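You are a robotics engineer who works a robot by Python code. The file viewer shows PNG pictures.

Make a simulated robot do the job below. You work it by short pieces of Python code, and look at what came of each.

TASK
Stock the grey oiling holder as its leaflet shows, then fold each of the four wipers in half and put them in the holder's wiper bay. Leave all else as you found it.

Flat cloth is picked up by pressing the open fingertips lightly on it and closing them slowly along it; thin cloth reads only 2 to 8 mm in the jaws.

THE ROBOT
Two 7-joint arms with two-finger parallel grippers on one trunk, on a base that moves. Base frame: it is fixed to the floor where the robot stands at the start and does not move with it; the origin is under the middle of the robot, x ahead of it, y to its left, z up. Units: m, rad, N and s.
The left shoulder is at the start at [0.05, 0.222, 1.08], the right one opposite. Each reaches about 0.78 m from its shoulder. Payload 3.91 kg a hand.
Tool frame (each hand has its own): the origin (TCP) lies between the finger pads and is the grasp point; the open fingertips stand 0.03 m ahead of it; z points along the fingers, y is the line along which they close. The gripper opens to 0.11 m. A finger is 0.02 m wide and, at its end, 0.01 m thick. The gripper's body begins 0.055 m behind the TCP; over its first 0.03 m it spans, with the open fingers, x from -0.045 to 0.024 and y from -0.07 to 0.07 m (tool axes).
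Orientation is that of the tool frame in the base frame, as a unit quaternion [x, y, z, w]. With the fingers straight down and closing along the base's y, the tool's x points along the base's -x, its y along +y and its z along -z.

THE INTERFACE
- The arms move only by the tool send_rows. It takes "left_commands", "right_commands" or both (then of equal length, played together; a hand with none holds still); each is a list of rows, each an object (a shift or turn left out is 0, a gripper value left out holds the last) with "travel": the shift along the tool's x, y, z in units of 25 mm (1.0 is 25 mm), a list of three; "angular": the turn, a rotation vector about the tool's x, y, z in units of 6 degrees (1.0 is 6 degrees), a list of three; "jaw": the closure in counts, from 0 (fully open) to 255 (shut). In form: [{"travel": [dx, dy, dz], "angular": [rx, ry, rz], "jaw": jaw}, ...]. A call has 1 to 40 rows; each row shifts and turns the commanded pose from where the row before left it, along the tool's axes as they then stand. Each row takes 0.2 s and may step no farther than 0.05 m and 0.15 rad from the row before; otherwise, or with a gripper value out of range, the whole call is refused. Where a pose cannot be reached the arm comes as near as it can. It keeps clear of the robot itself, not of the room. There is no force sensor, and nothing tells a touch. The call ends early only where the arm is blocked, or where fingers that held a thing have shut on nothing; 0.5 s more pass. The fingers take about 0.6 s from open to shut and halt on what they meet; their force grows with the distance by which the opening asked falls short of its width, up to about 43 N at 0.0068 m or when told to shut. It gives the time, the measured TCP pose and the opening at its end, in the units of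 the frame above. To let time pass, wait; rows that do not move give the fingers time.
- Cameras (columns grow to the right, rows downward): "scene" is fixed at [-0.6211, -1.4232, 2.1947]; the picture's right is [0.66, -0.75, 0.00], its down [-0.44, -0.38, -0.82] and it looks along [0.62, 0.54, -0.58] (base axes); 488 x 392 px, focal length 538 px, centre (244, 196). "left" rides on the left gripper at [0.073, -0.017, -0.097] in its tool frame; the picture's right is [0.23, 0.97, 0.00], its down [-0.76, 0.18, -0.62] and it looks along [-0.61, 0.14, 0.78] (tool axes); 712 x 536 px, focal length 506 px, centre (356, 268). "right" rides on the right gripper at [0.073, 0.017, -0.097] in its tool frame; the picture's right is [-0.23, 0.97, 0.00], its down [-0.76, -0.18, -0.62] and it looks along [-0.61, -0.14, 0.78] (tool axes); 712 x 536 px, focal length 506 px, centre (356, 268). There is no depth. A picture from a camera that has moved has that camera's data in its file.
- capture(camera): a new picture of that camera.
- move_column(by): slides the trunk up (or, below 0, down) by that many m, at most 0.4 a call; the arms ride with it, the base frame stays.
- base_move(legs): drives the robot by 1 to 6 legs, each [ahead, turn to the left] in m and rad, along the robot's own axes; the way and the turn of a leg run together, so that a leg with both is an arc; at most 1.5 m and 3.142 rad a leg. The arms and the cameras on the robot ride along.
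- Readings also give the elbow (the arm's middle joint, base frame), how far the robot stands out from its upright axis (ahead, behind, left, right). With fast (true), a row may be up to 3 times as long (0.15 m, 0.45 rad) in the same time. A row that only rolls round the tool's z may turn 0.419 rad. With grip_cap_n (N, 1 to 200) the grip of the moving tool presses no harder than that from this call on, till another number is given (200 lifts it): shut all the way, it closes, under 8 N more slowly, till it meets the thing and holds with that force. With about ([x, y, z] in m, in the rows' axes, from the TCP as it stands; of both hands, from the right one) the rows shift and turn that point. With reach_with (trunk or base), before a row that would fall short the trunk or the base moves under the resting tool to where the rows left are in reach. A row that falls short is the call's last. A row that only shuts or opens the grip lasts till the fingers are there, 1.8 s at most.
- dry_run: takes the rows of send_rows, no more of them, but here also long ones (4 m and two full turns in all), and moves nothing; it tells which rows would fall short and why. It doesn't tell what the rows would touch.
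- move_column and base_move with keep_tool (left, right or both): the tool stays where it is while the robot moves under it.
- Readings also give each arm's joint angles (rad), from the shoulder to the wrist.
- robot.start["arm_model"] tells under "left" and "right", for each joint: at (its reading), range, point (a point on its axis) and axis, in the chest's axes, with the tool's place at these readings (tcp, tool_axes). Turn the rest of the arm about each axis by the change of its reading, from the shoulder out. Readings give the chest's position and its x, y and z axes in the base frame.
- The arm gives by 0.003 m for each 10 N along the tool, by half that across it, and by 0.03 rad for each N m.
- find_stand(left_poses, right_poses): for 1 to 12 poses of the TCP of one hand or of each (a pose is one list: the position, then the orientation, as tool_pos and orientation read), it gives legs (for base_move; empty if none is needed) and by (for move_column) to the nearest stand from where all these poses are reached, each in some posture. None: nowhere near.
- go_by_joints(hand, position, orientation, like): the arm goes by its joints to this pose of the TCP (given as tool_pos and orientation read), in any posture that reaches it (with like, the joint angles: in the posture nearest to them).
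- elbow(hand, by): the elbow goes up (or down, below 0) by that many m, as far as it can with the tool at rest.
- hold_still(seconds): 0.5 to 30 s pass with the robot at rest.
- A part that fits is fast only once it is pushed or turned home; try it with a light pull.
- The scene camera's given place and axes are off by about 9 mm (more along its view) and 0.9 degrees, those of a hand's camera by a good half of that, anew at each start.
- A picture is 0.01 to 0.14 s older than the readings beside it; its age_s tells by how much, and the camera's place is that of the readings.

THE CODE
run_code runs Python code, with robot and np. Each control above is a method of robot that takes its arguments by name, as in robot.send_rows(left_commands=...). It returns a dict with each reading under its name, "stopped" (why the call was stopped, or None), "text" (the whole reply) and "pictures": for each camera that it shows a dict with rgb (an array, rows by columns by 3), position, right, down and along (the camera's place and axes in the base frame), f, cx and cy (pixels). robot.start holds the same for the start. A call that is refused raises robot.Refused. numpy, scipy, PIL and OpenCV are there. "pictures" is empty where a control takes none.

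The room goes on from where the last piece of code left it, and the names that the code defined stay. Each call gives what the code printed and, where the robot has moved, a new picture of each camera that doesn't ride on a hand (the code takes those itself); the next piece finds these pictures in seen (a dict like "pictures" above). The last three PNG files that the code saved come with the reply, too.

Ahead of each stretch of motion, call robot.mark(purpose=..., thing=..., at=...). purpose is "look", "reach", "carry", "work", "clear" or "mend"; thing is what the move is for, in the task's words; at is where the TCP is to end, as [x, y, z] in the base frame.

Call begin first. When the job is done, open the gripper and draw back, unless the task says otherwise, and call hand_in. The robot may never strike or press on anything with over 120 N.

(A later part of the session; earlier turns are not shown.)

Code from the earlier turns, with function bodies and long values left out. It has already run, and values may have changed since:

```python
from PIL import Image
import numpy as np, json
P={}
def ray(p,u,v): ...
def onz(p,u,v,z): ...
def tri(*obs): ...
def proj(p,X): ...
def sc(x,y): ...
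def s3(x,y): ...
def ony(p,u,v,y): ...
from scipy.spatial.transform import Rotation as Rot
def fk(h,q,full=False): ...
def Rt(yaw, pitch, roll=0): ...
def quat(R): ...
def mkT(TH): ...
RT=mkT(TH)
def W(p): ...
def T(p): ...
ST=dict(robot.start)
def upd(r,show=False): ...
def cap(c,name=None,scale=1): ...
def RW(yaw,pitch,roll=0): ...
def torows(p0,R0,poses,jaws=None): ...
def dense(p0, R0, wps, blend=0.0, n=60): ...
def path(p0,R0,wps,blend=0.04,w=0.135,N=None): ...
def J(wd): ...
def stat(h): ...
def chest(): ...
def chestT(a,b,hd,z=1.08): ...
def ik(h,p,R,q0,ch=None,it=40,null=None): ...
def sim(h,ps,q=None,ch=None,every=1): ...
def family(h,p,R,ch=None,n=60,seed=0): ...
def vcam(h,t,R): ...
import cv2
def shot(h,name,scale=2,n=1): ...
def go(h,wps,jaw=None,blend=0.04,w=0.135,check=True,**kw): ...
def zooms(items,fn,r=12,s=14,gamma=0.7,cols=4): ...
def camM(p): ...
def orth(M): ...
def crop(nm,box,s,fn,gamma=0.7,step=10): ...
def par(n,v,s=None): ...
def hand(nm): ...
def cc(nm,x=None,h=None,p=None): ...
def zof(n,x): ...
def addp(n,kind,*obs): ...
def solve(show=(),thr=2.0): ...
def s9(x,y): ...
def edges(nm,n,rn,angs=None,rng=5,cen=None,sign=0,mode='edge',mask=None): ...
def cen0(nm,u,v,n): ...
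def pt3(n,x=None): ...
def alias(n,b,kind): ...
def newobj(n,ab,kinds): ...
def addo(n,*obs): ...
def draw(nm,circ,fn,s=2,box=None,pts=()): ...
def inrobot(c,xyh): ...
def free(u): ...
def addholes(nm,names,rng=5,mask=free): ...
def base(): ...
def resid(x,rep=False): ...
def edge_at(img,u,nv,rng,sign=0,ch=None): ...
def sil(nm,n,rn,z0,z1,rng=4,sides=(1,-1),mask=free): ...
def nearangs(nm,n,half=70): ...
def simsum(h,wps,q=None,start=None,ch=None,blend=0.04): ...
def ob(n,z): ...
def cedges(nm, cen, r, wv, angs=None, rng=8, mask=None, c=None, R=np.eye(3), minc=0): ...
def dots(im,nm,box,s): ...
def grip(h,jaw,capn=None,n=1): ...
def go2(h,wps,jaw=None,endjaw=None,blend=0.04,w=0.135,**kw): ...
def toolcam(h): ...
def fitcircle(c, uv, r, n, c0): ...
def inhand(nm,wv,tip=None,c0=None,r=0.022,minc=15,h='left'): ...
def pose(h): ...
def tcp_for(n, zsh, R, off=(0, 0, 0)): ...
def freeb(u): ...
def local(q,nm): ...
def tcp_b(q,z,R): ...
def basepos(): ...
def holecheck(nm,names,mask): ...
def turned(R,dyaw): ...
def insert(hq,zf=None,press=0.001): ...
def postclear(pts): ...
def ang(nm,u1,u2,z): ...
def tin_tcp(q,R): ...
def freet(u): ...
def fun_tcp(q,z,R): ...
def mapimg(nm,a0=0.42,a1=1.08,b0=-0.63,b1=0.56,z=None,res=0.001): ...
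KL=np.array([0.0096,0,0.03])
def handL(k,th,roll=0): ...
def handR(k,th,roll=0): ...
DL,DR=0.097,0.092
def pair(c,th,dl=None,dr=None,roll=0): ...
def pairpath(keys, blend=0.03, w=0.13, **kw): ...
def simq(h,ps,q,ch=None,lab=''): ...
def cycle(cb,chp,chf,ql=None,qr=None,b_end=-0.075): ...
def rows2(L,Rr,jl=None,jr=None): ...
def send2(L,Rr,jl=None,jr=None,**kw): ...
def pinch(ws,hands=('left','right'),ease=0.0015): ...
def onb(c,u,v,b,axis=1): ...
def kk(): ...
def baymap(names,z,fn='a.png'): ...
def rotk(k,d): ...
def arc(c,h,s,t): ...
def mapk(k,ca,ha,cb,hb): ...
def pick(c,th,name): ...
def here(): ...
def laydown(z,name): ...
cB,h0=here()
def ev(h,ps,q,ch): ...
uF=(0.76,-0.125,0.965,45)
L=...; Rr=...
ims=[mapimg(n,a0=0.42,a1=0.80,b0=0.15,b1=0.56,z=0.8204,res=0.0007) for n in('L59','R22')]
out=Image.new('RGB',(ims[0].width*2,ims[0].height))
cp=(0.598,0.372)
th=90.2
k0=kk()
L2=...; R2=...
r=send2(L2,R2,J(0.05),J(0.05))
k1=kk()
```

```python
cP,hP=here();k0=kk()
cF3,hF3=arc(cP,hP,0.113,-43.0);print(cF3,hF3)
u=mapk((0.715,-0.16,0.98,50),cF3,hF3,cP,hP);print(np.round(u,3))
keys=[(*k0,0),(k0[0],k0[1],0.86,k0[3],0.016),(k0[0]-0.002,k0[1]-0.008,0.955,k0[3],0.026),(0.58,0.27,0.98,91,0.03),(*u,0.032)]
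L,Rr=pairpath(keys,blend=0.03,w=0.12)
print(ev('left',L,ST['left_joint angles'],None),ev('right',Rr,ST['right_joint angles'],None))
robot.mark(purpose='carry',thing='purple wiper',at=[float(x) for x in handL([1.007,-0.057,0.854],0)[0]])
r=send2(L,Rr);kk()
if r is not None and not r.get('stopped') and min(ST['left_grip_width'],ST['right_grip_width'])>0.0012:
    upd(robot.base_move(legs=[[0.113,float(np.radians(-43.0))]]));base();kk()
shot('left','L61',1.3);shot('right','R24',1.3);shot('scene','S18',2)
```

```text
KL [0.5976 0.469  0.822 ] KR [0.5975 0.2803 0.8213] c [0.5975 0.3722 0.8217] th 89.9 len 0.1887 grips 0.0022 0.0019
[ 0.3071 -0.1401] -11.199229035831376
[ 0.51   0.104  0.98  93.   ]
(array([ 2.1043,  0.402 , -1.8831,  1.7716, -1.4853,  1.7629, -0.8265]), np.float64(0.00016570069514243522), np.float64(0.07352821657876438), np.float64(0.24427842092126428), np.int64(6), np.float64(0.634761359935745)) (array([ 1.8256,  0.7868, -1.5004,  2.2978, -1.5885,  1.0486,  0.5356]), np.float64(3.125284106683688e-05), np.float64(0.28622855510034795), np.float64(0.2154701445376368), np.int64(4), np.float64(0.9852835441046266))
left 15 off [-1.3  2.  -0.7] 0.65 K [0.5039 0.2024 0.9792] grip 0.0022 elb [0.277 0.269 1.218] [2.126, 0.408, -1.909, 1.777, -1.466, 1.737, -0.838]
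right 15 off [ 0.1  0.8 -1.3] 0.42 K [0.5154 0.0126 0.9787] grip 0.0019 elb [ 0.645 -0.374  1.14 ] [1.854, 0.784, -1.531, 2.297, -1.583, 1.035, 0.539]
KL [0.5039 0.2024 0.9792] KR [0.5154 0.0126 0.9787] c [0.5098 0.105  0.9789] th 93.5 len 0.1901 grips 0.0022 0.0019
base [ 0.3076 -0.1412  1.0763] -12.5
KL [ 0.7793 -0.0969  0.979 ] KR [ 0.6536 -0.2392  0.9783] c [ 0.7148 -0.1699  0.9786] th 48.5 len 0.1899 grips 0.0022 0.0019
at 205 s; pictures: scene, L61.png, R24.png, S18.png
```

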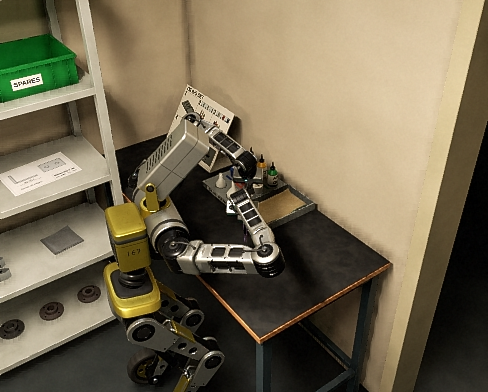

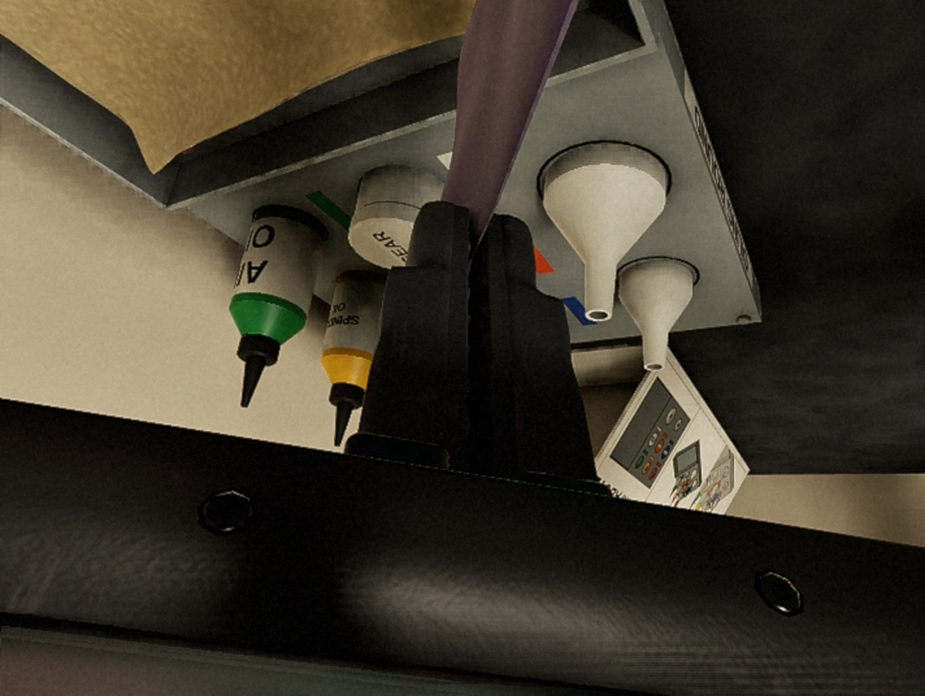

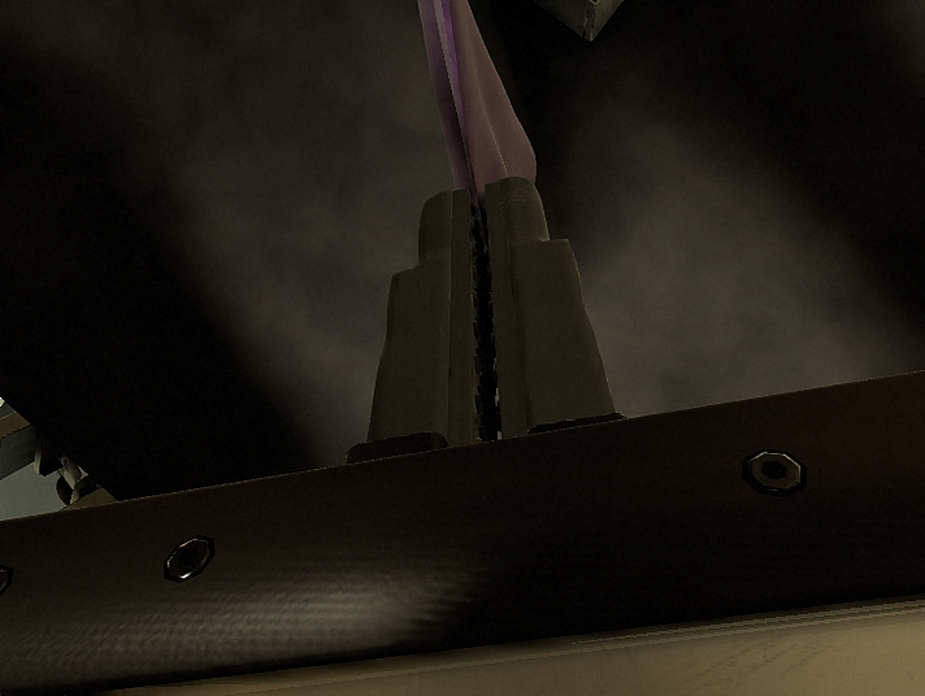

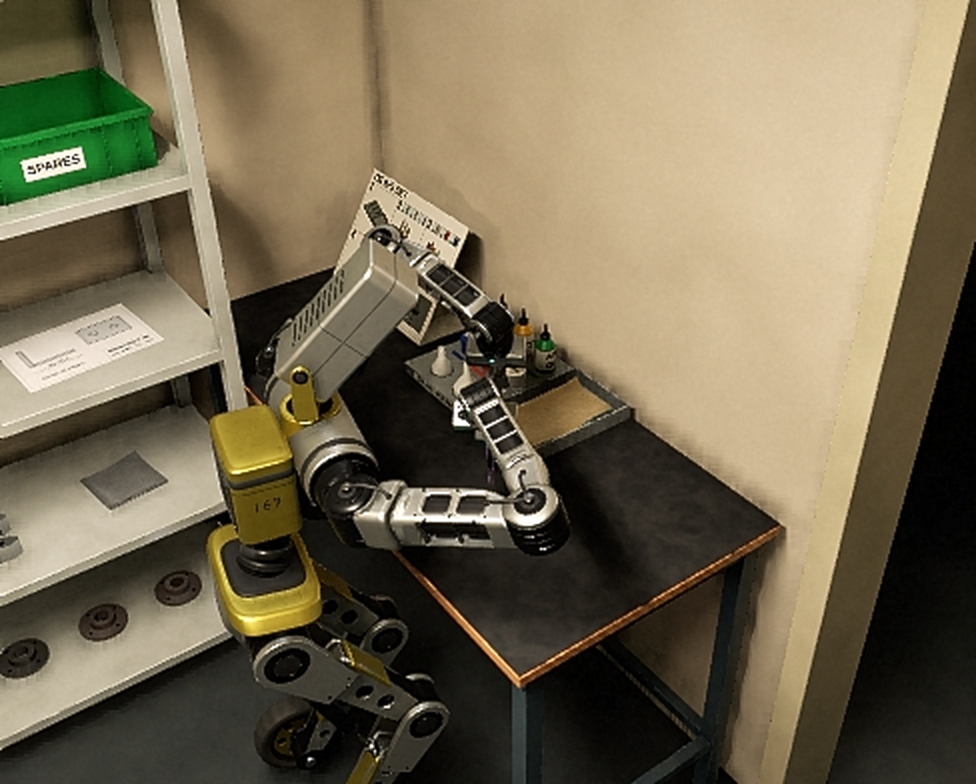

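```python
k0=kk()
keys=[(*k0,0),(0.795,-0.228,0.978,32,0.033),(0.888,-0.232,0.965,9,0.03),(0.897,-0.22,0.932,6,0.022),(0.908,-0.165,0.907,2,0.022),(0.909,-0.105,0.891,0,0.02),(0.909,-0.073,0.876,0,0.016)]
L,Rr=pairpath(keys,blend=0.025,w=0.12,dl=DL-0.0005,dr=DR-0.0005)
ql=simq('left',L,ST['left_joint angles'],None,'c');qr=simq('right',Rr,ST['right_joint angles'],None,'c')
r=send2(L,Rr);kk()
shot('left','L62',1.3);shot('right','R25',1.3);baymap(['R25','L62'],0.843);shot('scene','S19',1);crop('S19',(220,150,340,250),8,'b.png')
```

```text
KL [ 0.7793 -0.0969  0.979 ] KR [ 0.6536 -0.2392  0.9783] c [ 0.7148 -0.1699  0.9786] th 48.5 len 0.1899 grips 0.0022 0.0019
c left n 18 err 0.0002 [ 1.75  0.47 -1.94  1.12 -1.73  1.05 -2.18] elb [0.695 0.121 1.118] minz 1.118 post 0.312 lim 0.30 j6
c right n 18 err 0.0000 [ 1.68 -0.23 -1.76  1.34 -2.09  1.29  1.5 ] elb [ 0.604 -0.345  1.104] minz 1.104 post 0.527 lim 0.17 j2
left 18 off [0.4 0.4 0.6] 0.17 K [ 1.006  -0.0727  0.8766] grip 0.0022 elb [0.695 0.124 1.115] [1.74, 0.476, -1.915, 1.122, -1.749, 1.061, -2.175]
right 18 off [0.4 0.3 0.1] 0.12 K [ 0.8179 -0.0726  0.8761] grip 0.0019 elb [ 0.604 -0.345  1.101] [1.672, -0.234, -1.745, 1.34, -2.1, 1.292, 1.492]
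KL [ 1.006  -0.0727  0.8766] KR [ 0.8179 -0.0726  0.8761] c [ 0.9094 -0.0727  0.8764] th -0.0 len 0.1881 grips 0.0022 0.0019
at 209 s; pictures: scene, a.png, S19.png, b.png
```

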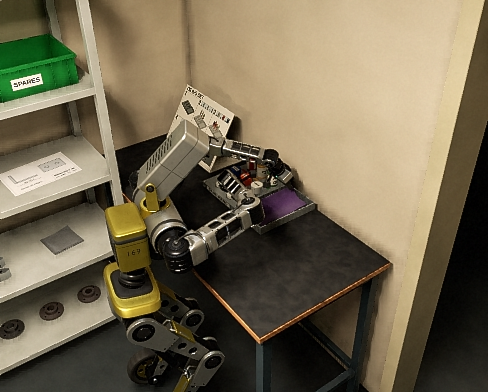

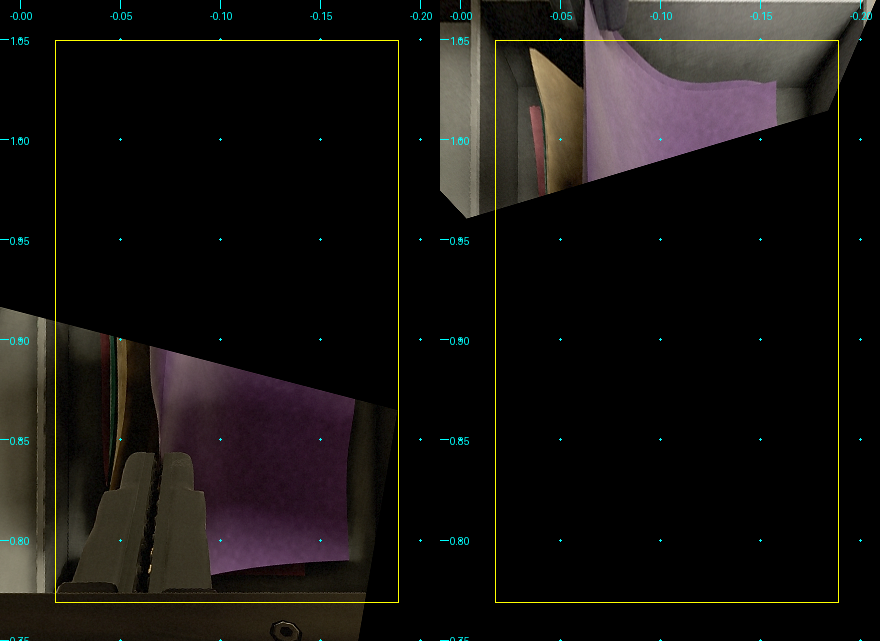

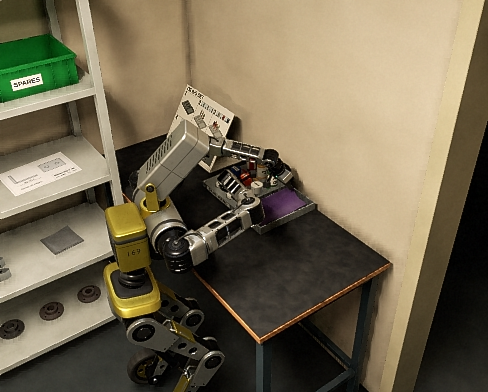

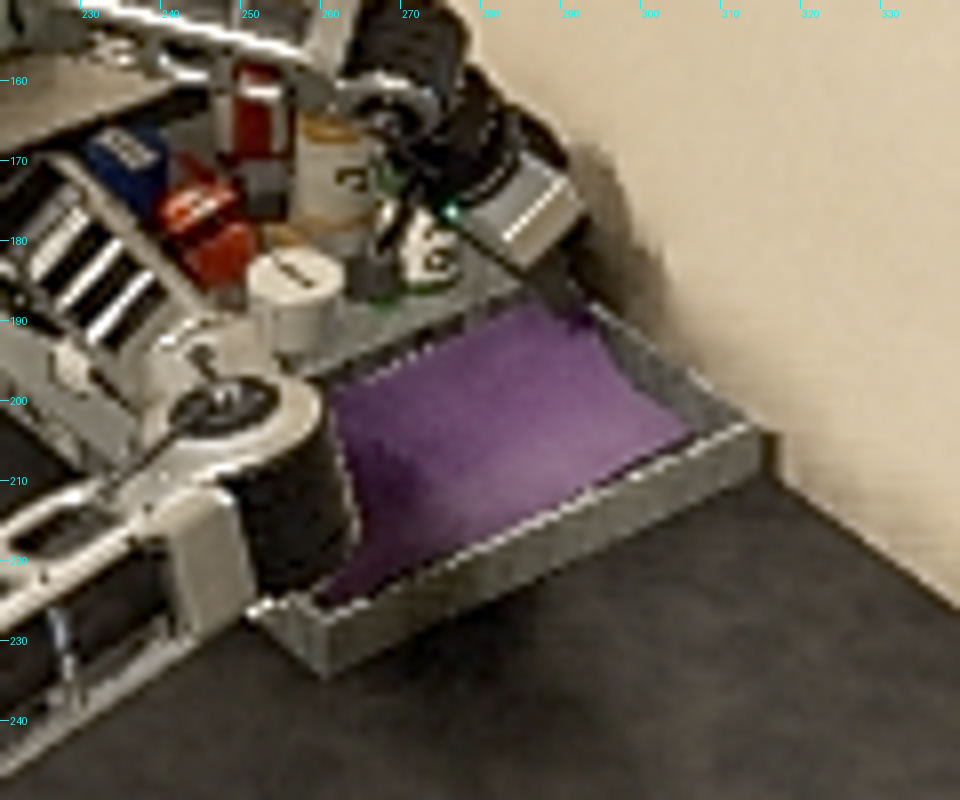

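```python
ims=[]
for nm in ('L58','L61','L62'):
    c=cc(nm);u,v=proj(c,W([1.04,-0.04,0.845]));print(nm,u,v)
    box=(int(u)-60,max(0,int(v)-70),int(u)+60,max(0,int(v)-70)+120)
    ims.append(crop(nm,box,5,None))
out=Image.new('RGB',(1800,600))
for i,m in enumerate(ims): out.paste(m,(600*i,0))
out.save('a.png')
```

```text
L58 406.81240117500045 85.94300286539664
L61 114.35311224149851 127.0163154515987
L62 445.18366181152487 158.6908672459574
at 209 s; pictures: a.png
```

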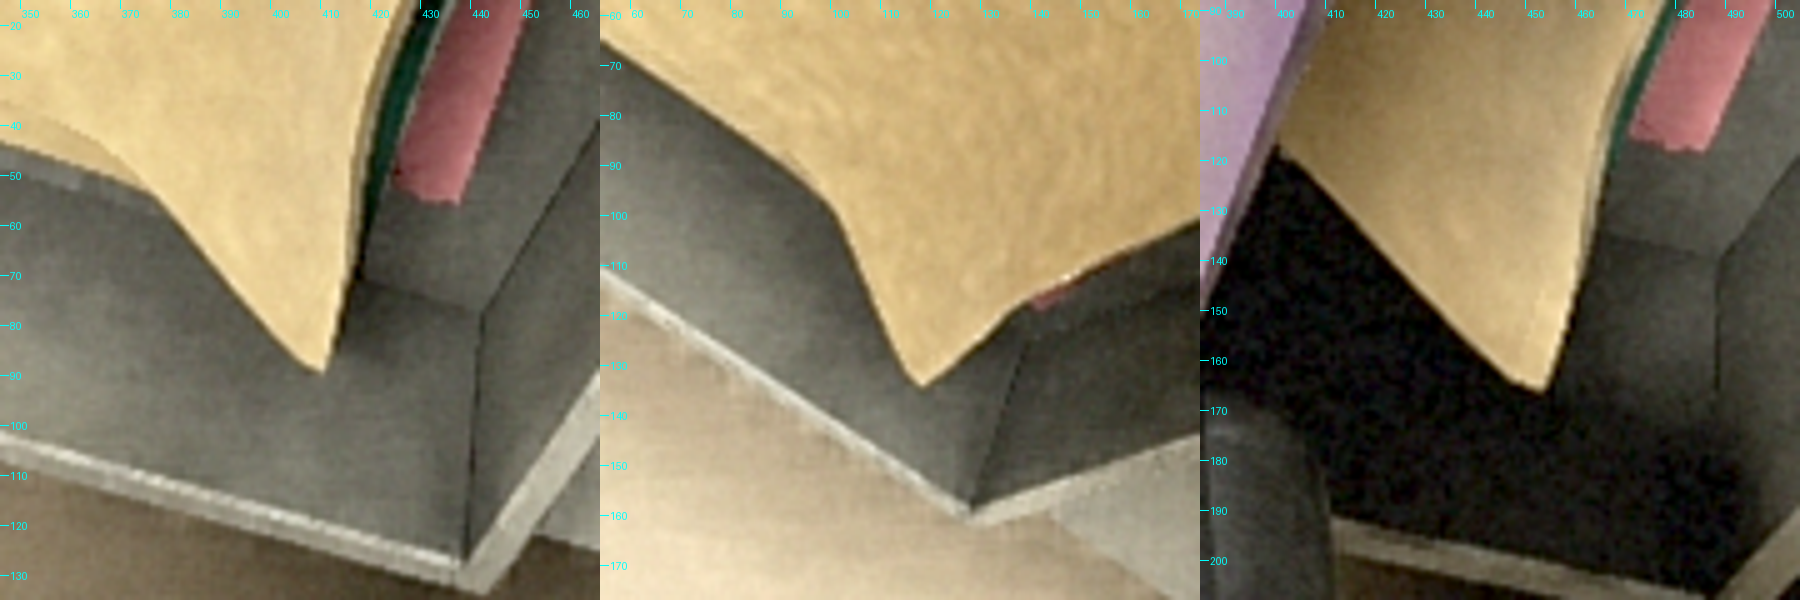

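```python
for lab,obs in (('tip',[('L58',410,89.5),('L61',118.5,134),('L62',453.5,166)]),('rim',[('L58',439,127.5),('L61',128.5,159)]),('knee',[('L58',377,54),('L61',101,98)]),('pink',[('L58',437,55.5),('L62',486,118)])):
    x,e=tri(*[(cc(n),u,v) for n,u,v in obs]);print(lab,T(x),np.round(e,4))
```

```text
tip [ 1.0318 -0.0399  0.8536] [0.0008 0.0004 0.0004]
rim [ 1.0476 -0.0189  0.8569] [0.0005 0.0005]
knee [ 1.0382 -0.0567  0.8327] [0.0002 0.0002]
pink [ 1.0289 -0.0297  0.8324] [0.0003 0.0003]
at 209 s; pictures: none, as the robot has not moved
```

```python
laydown(0.852,'purple wiper')
shot('left','L63',1.3);shot('right','R26',1.3);baymap(['R26','L63'],0.843);shot('scene','S20',1,3);crop('S20',(220,150,340,250),8,'b.png')
Image.open('L63.png').save('c.png')
```

```text
KL [ 1.006  -0.0727  0.8766] KR [ 0.8179 -0.0726  0.8761] c [ 0.9094 -0.0727  0.8764] th -0.0 len 0.1881 grips 0.0022 0.0019
left 3 off [-0.8 -0.2 -0.4] 0.17 K [ 1.0058 -0.0573  0.8516] grip 0.0022 elb [0.693 0.133 1.107] [1.716, 0.51, -1.958, 1.145, -1.763, 1.0, -2.161]
right 3 off [ 0.4 -0.4 -0.8] 0.12 K [ 0.8189 -0.0573  0.8512] grip 0.0019 elb [ 0.603 -0.327  1.086] [1.62, -0.295, -1.784, 1.267, -2.133, 1.26, 1.506]
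KL [ 1.0058 -0.0571  0.8517] KR [ 0.8188 -0.0573  0.8522] c [ 0.9098 -0.0572  0.852 ] th 0.0 len 0.187 grips 0.0321 0.0321
left 5 off [ 0.4  0.6 -0.3] 0.49 K [ 0.9724 -0.0677  0.9397] grip 0.0321 elb [0.681 0.145 1.154] [1.895, 0.546, -1.915, 1.314, -1.728, 1.208, -2.04]
right 5 off [0.1 0.1 0. ] 0.38 K [ 0.7835 -0.0814  0.9401] grip 0.0321 elb [ 0.6   -0.373  1.138] [1.787, -0.134, -1.63, 1.545, -2.021, 1.389, 1.464]
KL [ 0.9724 -0.0677  0.9397] KR [ 0.7835 -0.0814  0.9401] c [ 0.8755 -0.0748  0.9399] th 4.2 len 0.1894 grips 0.0321 0.0321
at 212 s; pictures: scene, S20.png, b.png, c.png
```

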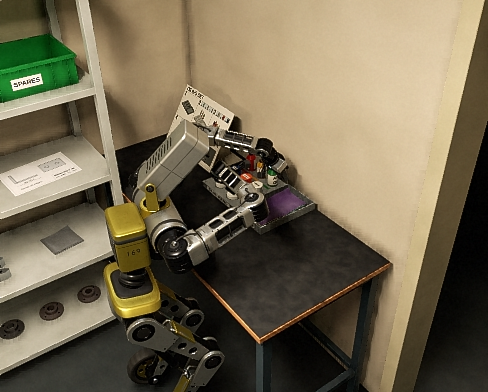

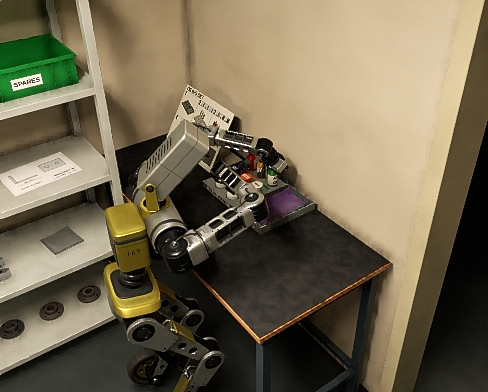

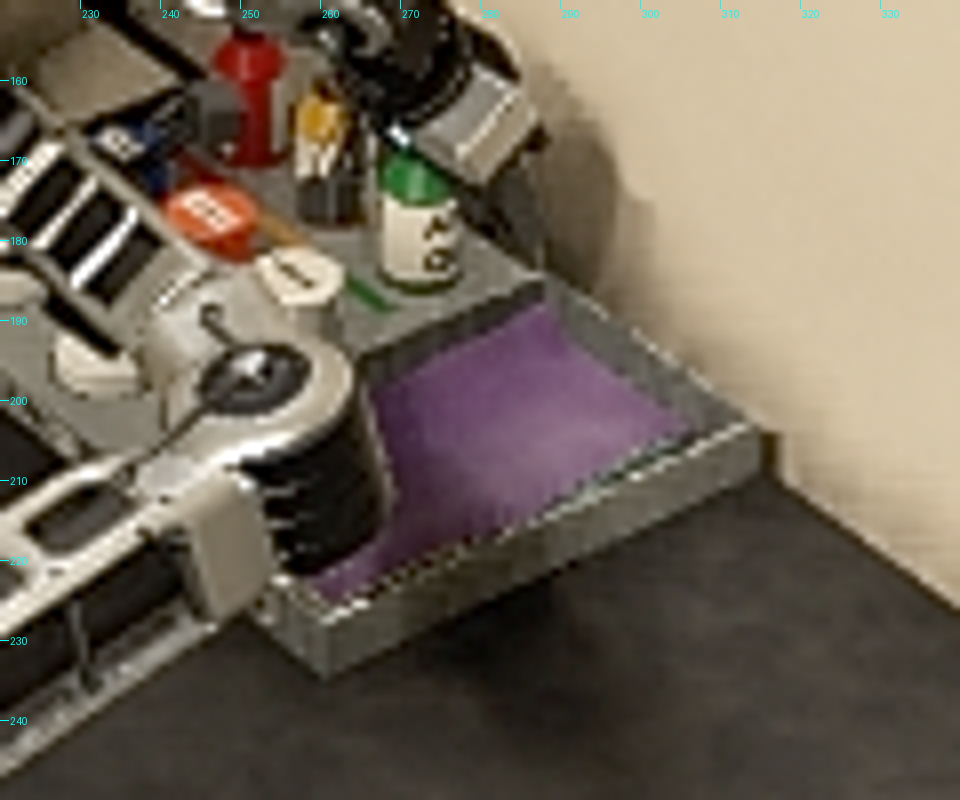

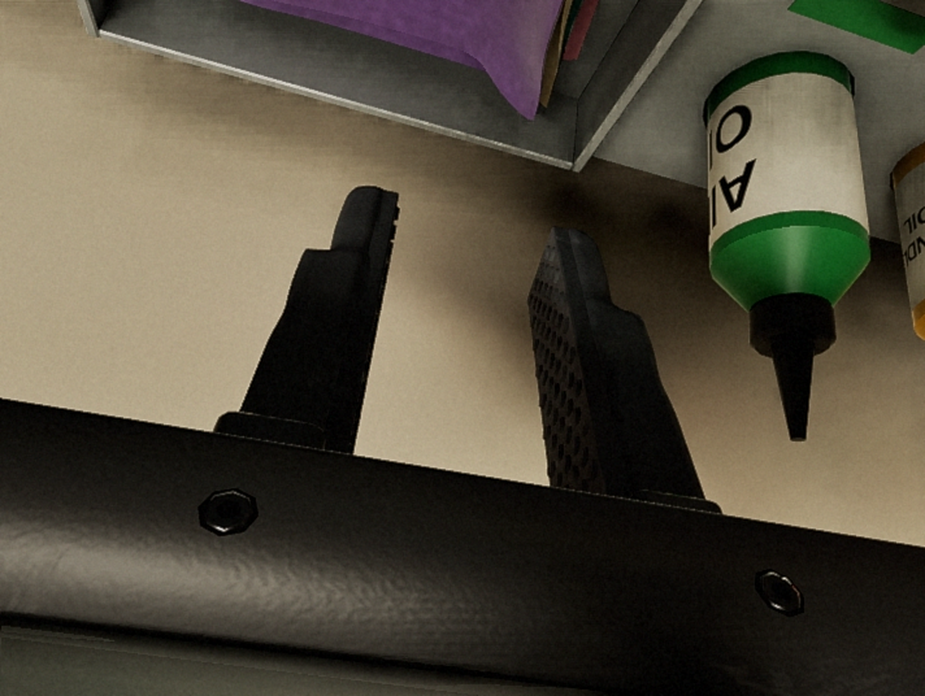

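```python
baymap(['R26','L63'],0.843,'m.png')
k0=kk()
end=(0.715,-0.175,1.015,45)
L,Rr=pairpath([(*k0,0),(0.83,-0.11,0.98,15,0.035),(*end,0.04)],blend=0.05)
simq('left',L,ST['left_joint angles'],None,'c');simq('right',Rr,ST['right_joint angles'],None,'c')
js=[J(0.032)]*2+[0]*(len(L)-2)
robot.mark(purpose='clear',thing='wiper bay',at=[float(x) for x in L[-1][0]])
send2(L,Rr,js,js);kk()
shot('left','L64',1.3,2);shot('right','R27',1.3);shot('scene','S21',2,4)
m=Image.open('m.png');s=crop('S21',(195,135,335,245),6,None)
out=Image.new('RGB',(m.width+s.width,max(m.height,s.height)));out.paste(m,(0,0));out.paste(s,(m.width,0));out.save('a.png')
Image.open('L64.png').save('b.png');Image.open('S21.png').save('c.png')
```

```text
KL [ 0.9724 -0.0677  0.9397] KR [ 0.7835 -0.0814  0.9401] c [ 0.8755 -0.0748  0.9399] th 4.2 len 0.1894 grips 0.0321 0.0321
c left n 7 err 0.0000 [ 2.16  0.38 -1.84  1.71 -1.46  1.79 -0.94] elb [0.658 0.105 1.228] minz 1.166 post 0.303 lim 0.21 j6
c right n 7 err 0.0001 [ 1.81  0.76 -1.34  2.28 -1.54  1.19  0.62] elb [ 0.483 -0.603  1.136] minz 1.136 post 0.548 lim 0.23 j4
left 7 off [-0.5  0.2  0.8] 0.11 K [ 0.783  -0.1062  1.0158] grip 0.1099 elb [0.657 0.106 1.231] [2.164, 0.387, -1.854, 1.717, -1.45, 1.787, -0.939]
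right 7 off [0.3 0.4 0.7] 0.36 K [ 0.6501 -0.2395  1.0158] grip 0.1099 elb [ 0.484 -0.603  1.134] [1.799, 0.756, -1.326, 2.278, -1.539, 1.201, 0.613]
KL [ 0.783  -0.1062  1.0158] KR [ 0.6501 -0.2395  1.0158] c [ 0.7148 -0.1746  1.0158] th 45.1 len 0.1883 grips 0.1099 0.1099
at 214 s; pictures: scene, a.png, b.png, c.png
```

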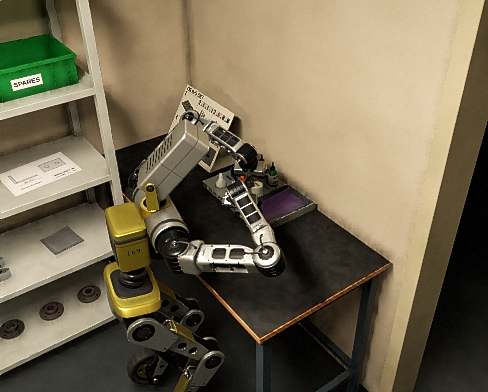

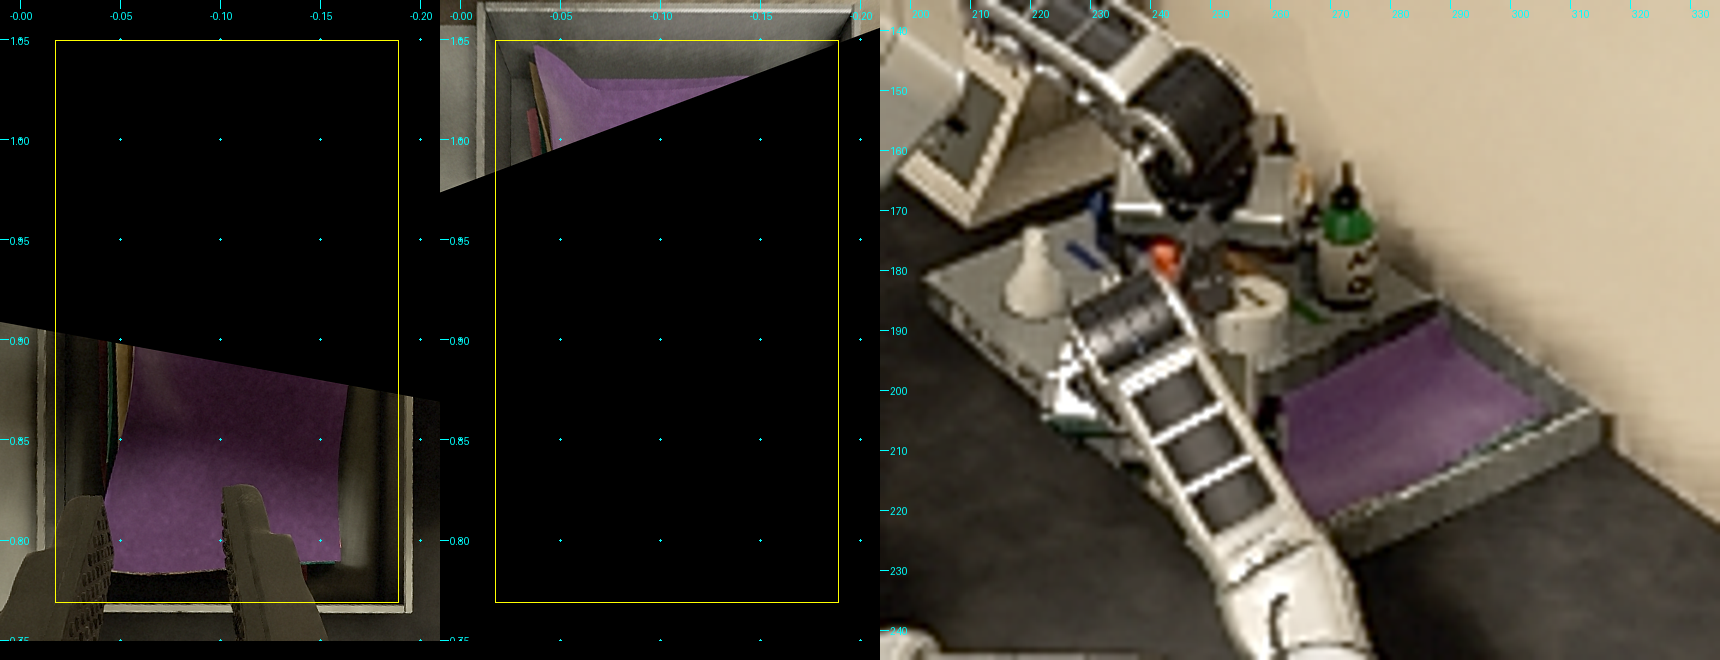

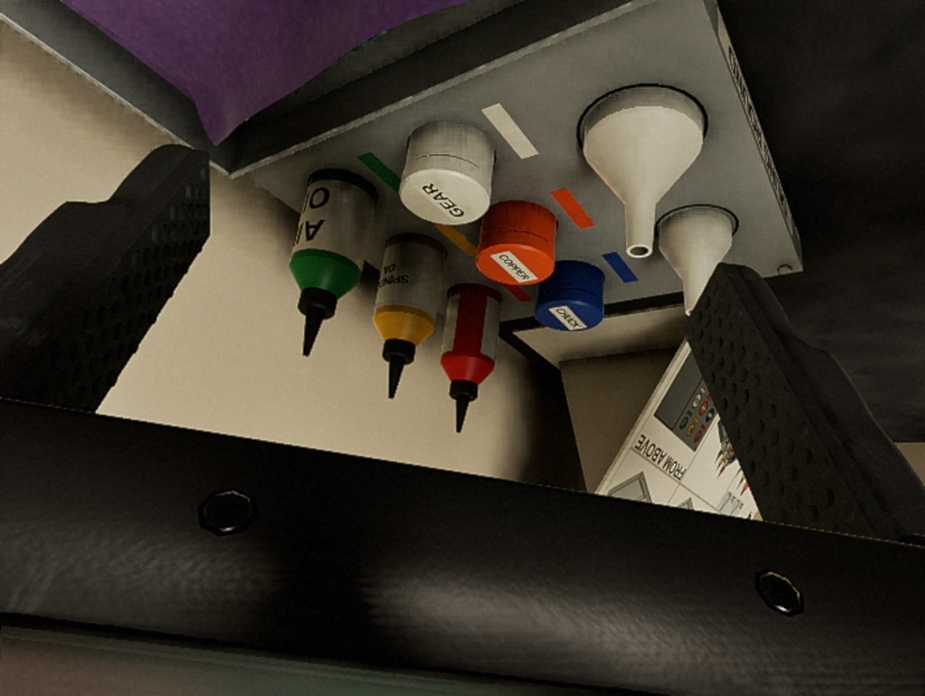

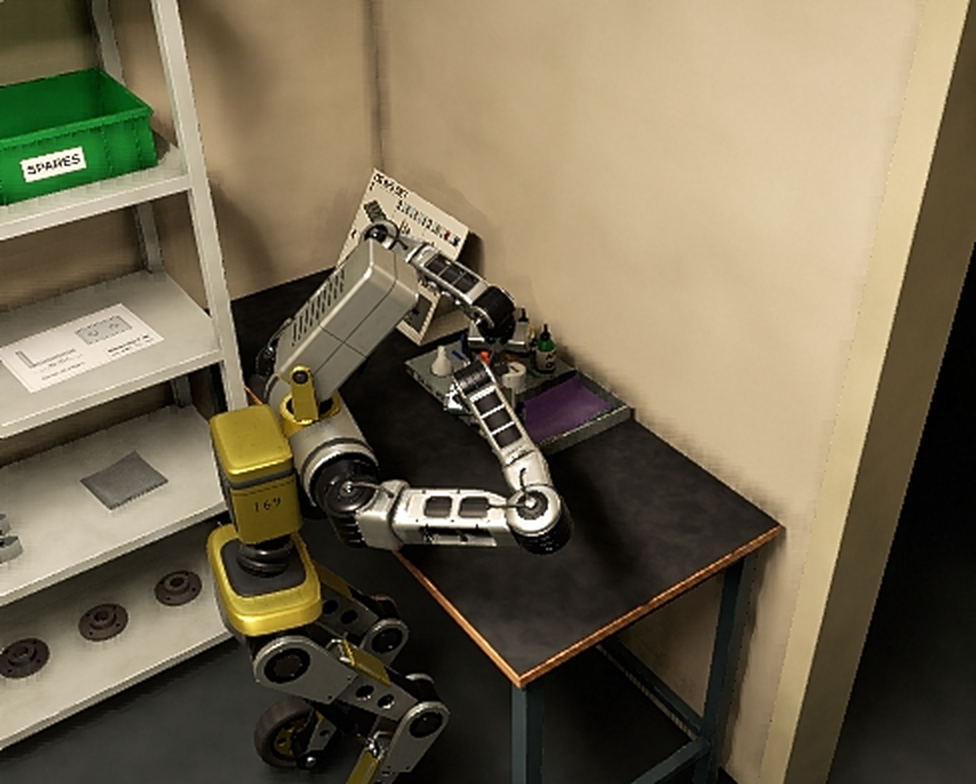

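```python
def purple_mask(nm):
    a=cv2.GaussianBlur(P[nm]['rgb'].astype(np.float32),(0,0),1.0)
    return ((a[...,2]-a[...,1])>4)&((a[...,0]-a[...,1])>4)
def foldb(nm,a_,z):
    c=cc(nm);m=purple_mask(nm);last=None;seen_=False
    for b_ in np.arange(-0.075,-0.01,0.0005):
        u,v=proj(c,W([a_,b_,z]))
        if not(0<=u<712 and 0<=v<536): continue
        if m[int(v),int(u)]: last=b_
        else:
            if last is not None: break
    return last
for a_ in (0.85,0.87,0.89,0.92,0.95,0.98,1.0,1.02):
    print(a_,[(z,[None if (x:=foldb(n,a_,z)) is None else round(x,4) for n in('R26','L63','L64')]) for z in(0.84,0.85,0.86)])
ims=[mapimg(n,a0=0.75,a1=1.07,b0=-0.21,b1=0.01,res=0.0005,z=0.848) for n in('R26','L64','R27')]
out=Image.new('RGB',(ims[0].width*3,ims[0].height))
for i,m in enumerate(ims): out.paste(m,(i*m.width,0))
out.save('a.png');Image.open('R26.png').save('b.png')
```

```text
0.85 [(0.84, [np.float64(-0.05), None, None]), (0.85, [np.float64(-0.0525), None, np.float64(-0.0445)]), (0.86, [np.float64(-0.0555), None, np.float64(-0.052)])]
0.87 [(0.84, [np.float64(-0.0545), None, np.float64(-0.0415)]), (0.85, [np.float64(-0.0565), None, np.float64(-0.0485)]), (0.86, [np.float64(-0.0725), None, np.float64(-0.0555)])]
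0.89 [(0.84, [np.float64(-0.0665), None, np.float64(-0.044)]), (0.85, [np.float64(-0.067), None, np.float64(-0.051)]), (0.86, [None, None, np.float64(-0.057)])]
0.92 [(0.84, [None, None, np.float64(-0.0445)]), (0.85, [None, None, np.float64(-0.05)]), (0.86, [None, None, np.float64(-0.055)])]
0.95 [(0.84, [None, None, np.float64(-0.0405)]), (0.85, [None, None, np.float64(-0.0455)]), (0.86, [None, None, np.float64(-0.051)])]
0.98 [(0.84, [None, None, np.float64(-0.0375)]), (0.85, [None, None, np.float64(-0.0435)]), (0.86, [None, None, np.float64(-0.049)])]
1.0 [(0.84, [None, np.float64(-0.045), np.float64(-0.0365)]), (0.85, [None, np.float64(-0.047), np.float64(-0.0425)]), (0.86, [None, np.float64(-0.0485), np.float64(-0.047)])]
1.02 [(0.84, [None, np.float64(-0.0425), np.float64(-0.0355)]), (0.85, [None, np.float64(-0.043), np.float64(-0.0395)]), (0.86, [None, np.float64(-0.0435), np.float64(-0.0425)])]
at 214 s; pictures: a.png, b.png
```

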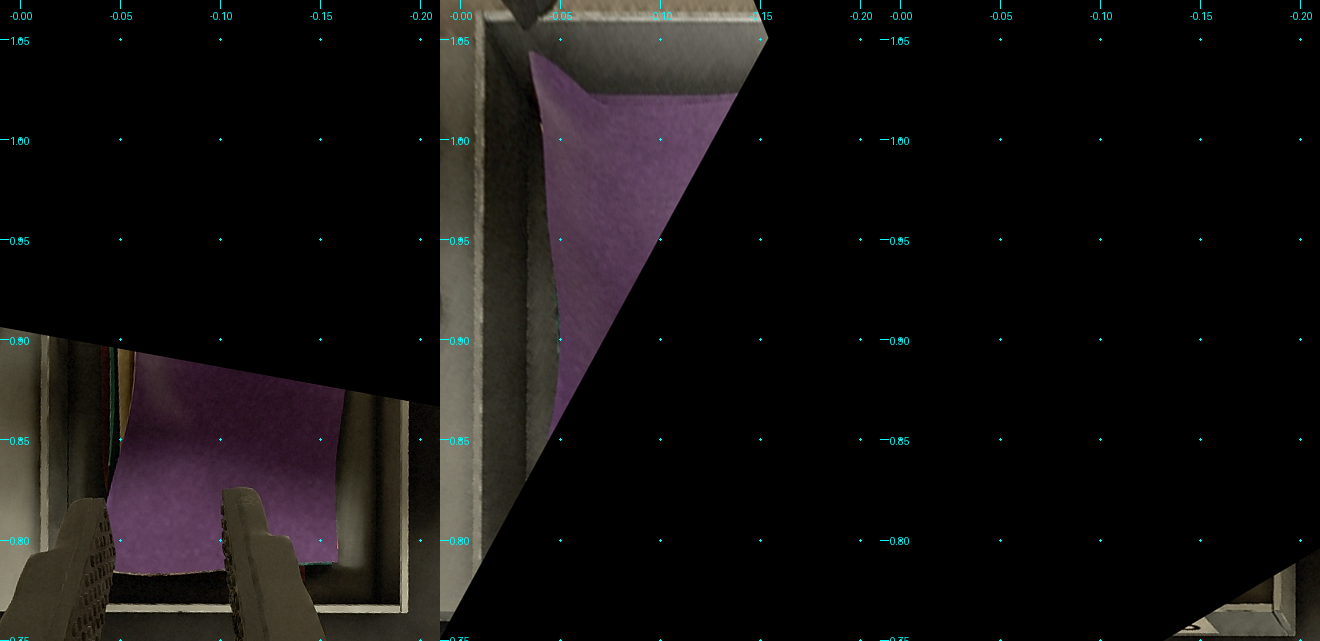

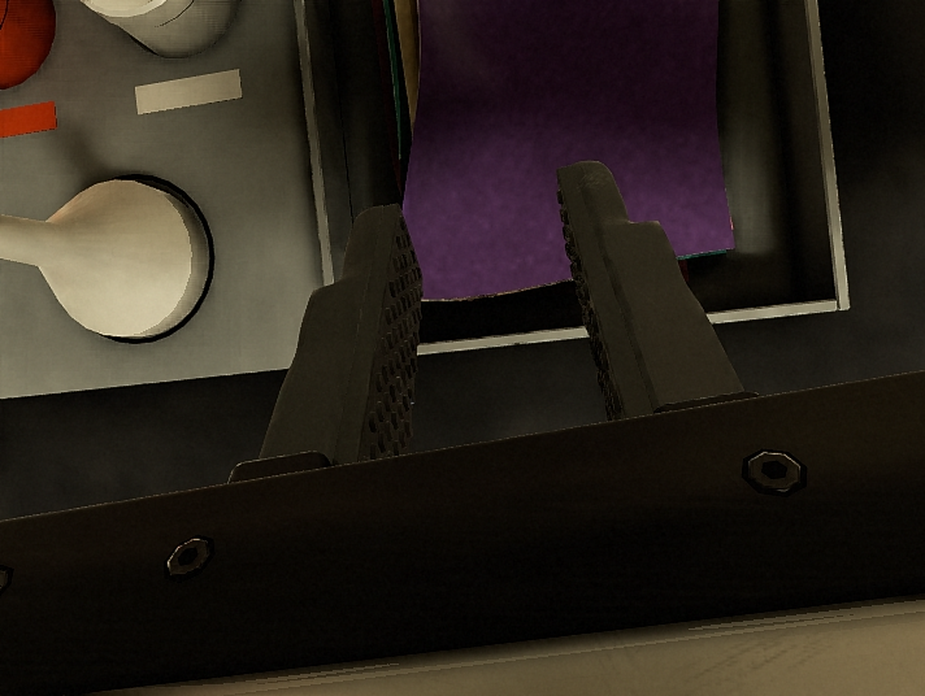

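```python
def handL2(k,th,ph):
    R=RT@Rot.from_euler('z',th,degrees=True).as_matrix()@Rt(0,ph,180);return W(k)-R@KL,R
for ph in (10,15,20):
    wps=[(*handL2([0.895,-0.10,0.915],86,ph),0.035),(*handL2([0.908,-0.086,0.868],90,ph),0.02),(*handL2([0.908,-0.058,0.841],90,ph),0.008)]
    ps=path(*pose('left'),wps,0.02)
    q=simq('left',ps,ST['left_joint angles'],None,'pat')
    print(robot.dry_run(left_commands=torows(*pose('left'),ps))['text'][:300])
p,R=ps[-1];print('cam',T(p+R@np.array([0.073,-0.017,-0.097])),'body',[T(p+R@np.array([x,y,-0.055])).round(3) for x in(-0.045,0.024) for y in(-0.07,0.07)])
```

```text
pat left n 14 err 0.0001 [ 1.72  0.41 -1.95  1.06 -1.41  1.5  -0.75] elb [0.698 0.105 1.112] minz 1.112 post 0.315 lim 0.25 j6
every row is in reach
pat left n 13 err 0.0001 [ 1.72  0.35 -1.98  1.01 -1.43  1.54 -0.73] elb [0.7   0.087 1.113] minz 1.113 post 0.316 lim 0.24 j6
every row is in reach
pat left n 13 err 0.0001 [ 1.72  0.29 -2.01  0.96 -1.45  1.59 -0.73] elb [0.701 0.068 1.111] minz 1.111 post 0.317 lim 0.23 j6
every row is in reach
cam [ 0.925  -0.161   0.9387] body [array([ 0.978, -0.036,  0.94 ]), array([ 0.838, -0.036,  0.94 ]), array([ 0.978, -0.101,  0.916]), array([ 0.838, -0.101,  0.916])]
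at 214 s; pictures: scene
```

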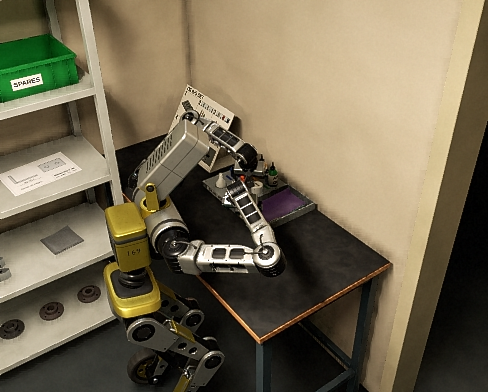

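```python
PH=15
robot.mark(purpose='reach',thing='wipers',at=[float(x) for x in handL2([0.908,-0.058,0.842],90,PH)[0]])
go2('left',[(*handL2([0.895,-0.10,0.915],86,PH),0.035),(*handL2([0.908,-0.087,0.869],90,PH),0.02)],blend=0.02)
p,R=pose('left');print(T(p+R@KL))
shot('left','L65',1.3,2);shot('scene','S22',1,3);crop('S22',(220,150,340,250),8,'b.png')
```

```text
left 9 rows; off [ 0.3 -1.  -0.8] mm 0.38 deg
left T [ 0.9083 -0.0865  0.8997] z-axis [-0.0062  0.259  -0.9658] x-axis [-0.0023 -0.9659 -0.259 ] grip 0.1099 elbow [0.6993 0.0599 1.121 ] q [1.747, 0.262, -1.955, 0.916, -1.4, 1.611, -0.749] chest [ 0.3076 -0.1411  1.0771]
[ 0.9081 -0.088   0.8682]
at 217 s; pictures: scene, L65.png, S22.png, b.png
```

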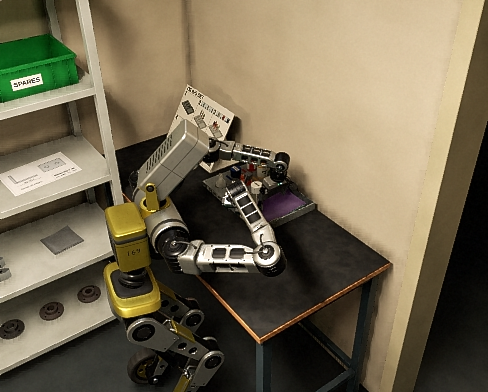

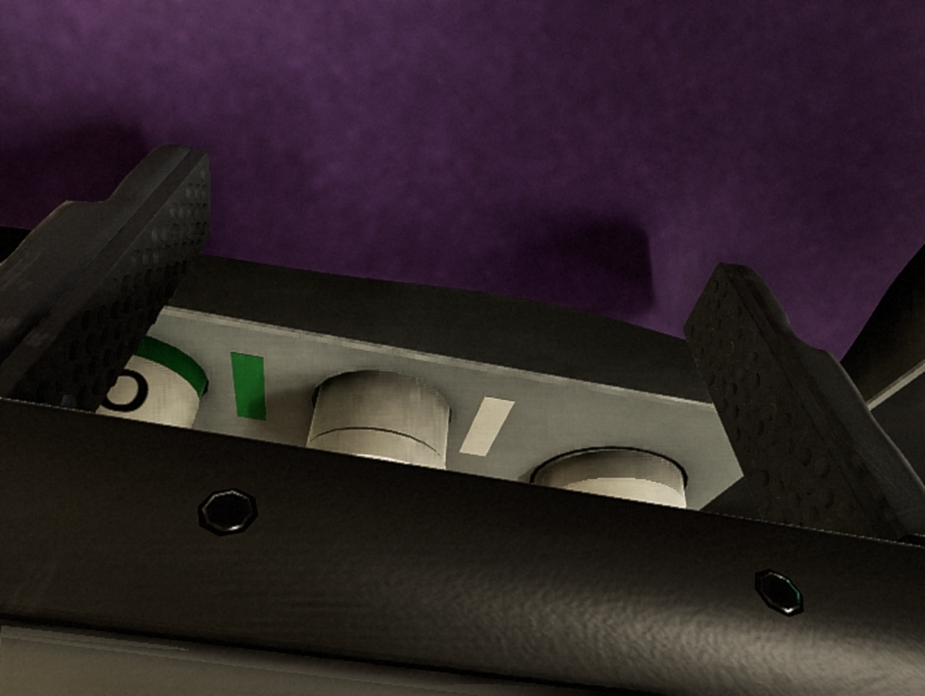

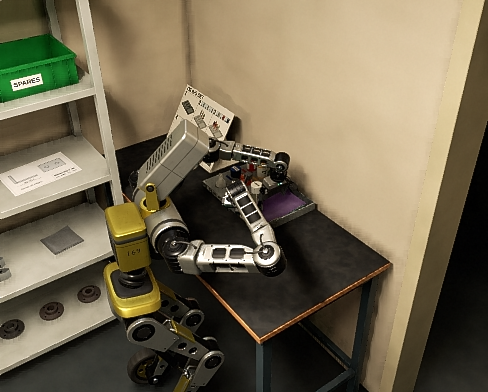

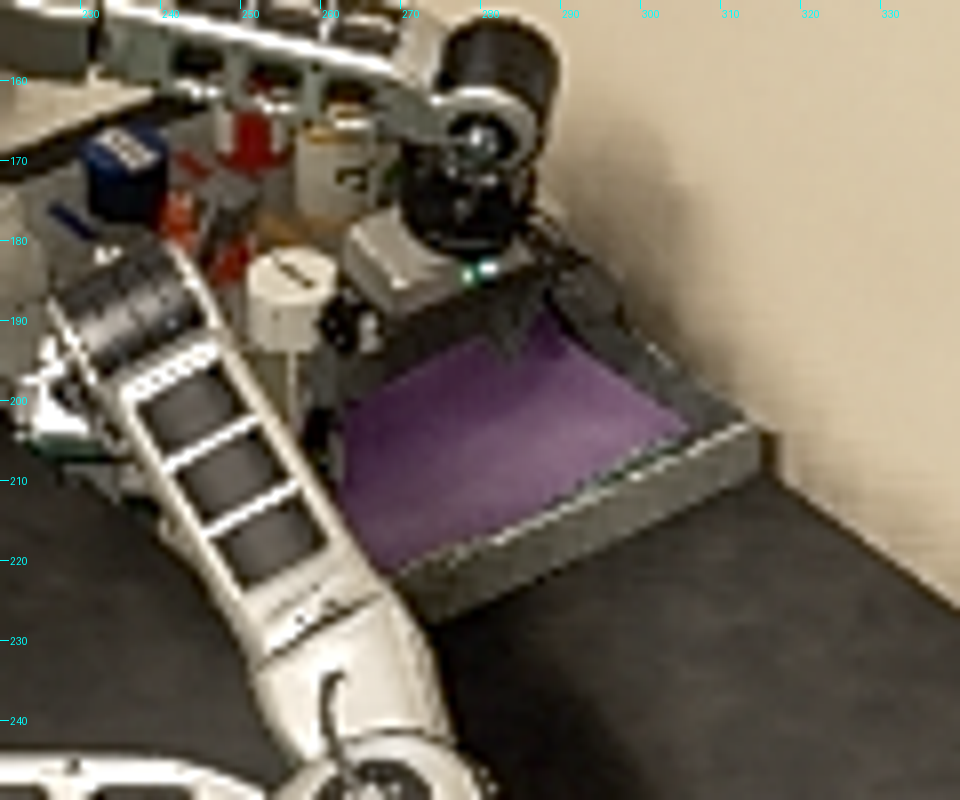

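```python
def foldb2(nm,a_,z,m=None):
    c=cc(nm);m=purple_mask(nm) if m is None else m;last=None
    for b_ in np.arange(-0.068,-0.0,0.0003):
        u,v=proj(c,W([a_,b_,z]))
        if not(0<=u<712 and 0<=v<536): continue
        if m[int(v),int(u)]: last=b_
        elif last is not None: break
    return last
for a_ in (0.86,0.87,0.88,0.90,0.92,0.94):
    print(a_,[(z,[None if (x:=foldb2(n,a_,z)) is None else float(round(x,4)) for n in('R26','L64','L65')]) for z in(0.845,0.855,0.865)])
```

```text
0.86 [(0.845, [-0.0539, -0.0431, -0.0377]), (0.855, [-0.0563, -0.0503, -0.0482]), (0.865, [-0.0584, -0.0578, -0.0584])]
0.87 [(0.845, [-0.0554, -0.0446, -0.0383]), (0.855, [-0.0575, -0.0521, -0.0491]), (0.865, [-0.0599, -0.0587, -0.0599])]
0.88 [(0.845, [-0.0572, -0.0461, -0.0383]), (0.855, [-0.0587, -0.0533, -0.0494]), (0.865, [-0.0608, -0.0596, -0.0602])]
0.9 [(0.845, [None, -0.0479, -0.0374]), (0.855, [None, -0.0539, -0.0482]), (0.865, [None, -0.0599, -0.0599])]
0.92 [(0.845, [None, -0.047, -0.035]), (0.855, [None, -0.0524, -0.0464]), (0.865, [None, -0.0572, -0.0575])]
0.94 [(0.845, [None, -0.0446, -0.0329]), (0.855, [None, -0.0494, -0.0443]), (0.865, [None, -0.0545, -0.0554])]
at 217 s; pictures: none, as the robot has not moved
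```

```python
robot.mark(purpose='work',thing='wipers',at=[float(x) for x in handL2([0.908,-0.059,0.842],90,PH)[0]])
go2('left',[(*handL2([0.908,-0.083,0.857],90,PH),0.008),(*handL2([0.908,-0.068,0.850],90,PH),0.007),(*handL2([0.908,-0.059,0.842],90,PH),0.005)],blend=0.005)
p,R=pose('left');print(T(p+R@KL))
shot('left','L66',1.3,2);shot('scene','S23',1,3);crop('S23',(220,150,340,250),8,'b.png')
```

```text
left 7 rows; off [0.1 0.2 0.8] mm 0.3 deg
left T [ 0.9081 -0.0573  0.8743] z-axis [ 0.0046  0.2604 -0.9655] x-axis [ 0.0019 -0.9655 -0.2604] grip 0.1099 elbow [0.6995 0.0878 1.113 ] q [1.726, 0.354, -1.979, 1.019, -1.44, 1.545, -0.73] chest [ 0.3077 -0.1411  1.0771]
[ 0.9083 -0.0588  0.8428]
at 218 s; pictures: scene, L66.png, S23.png, b.png
```

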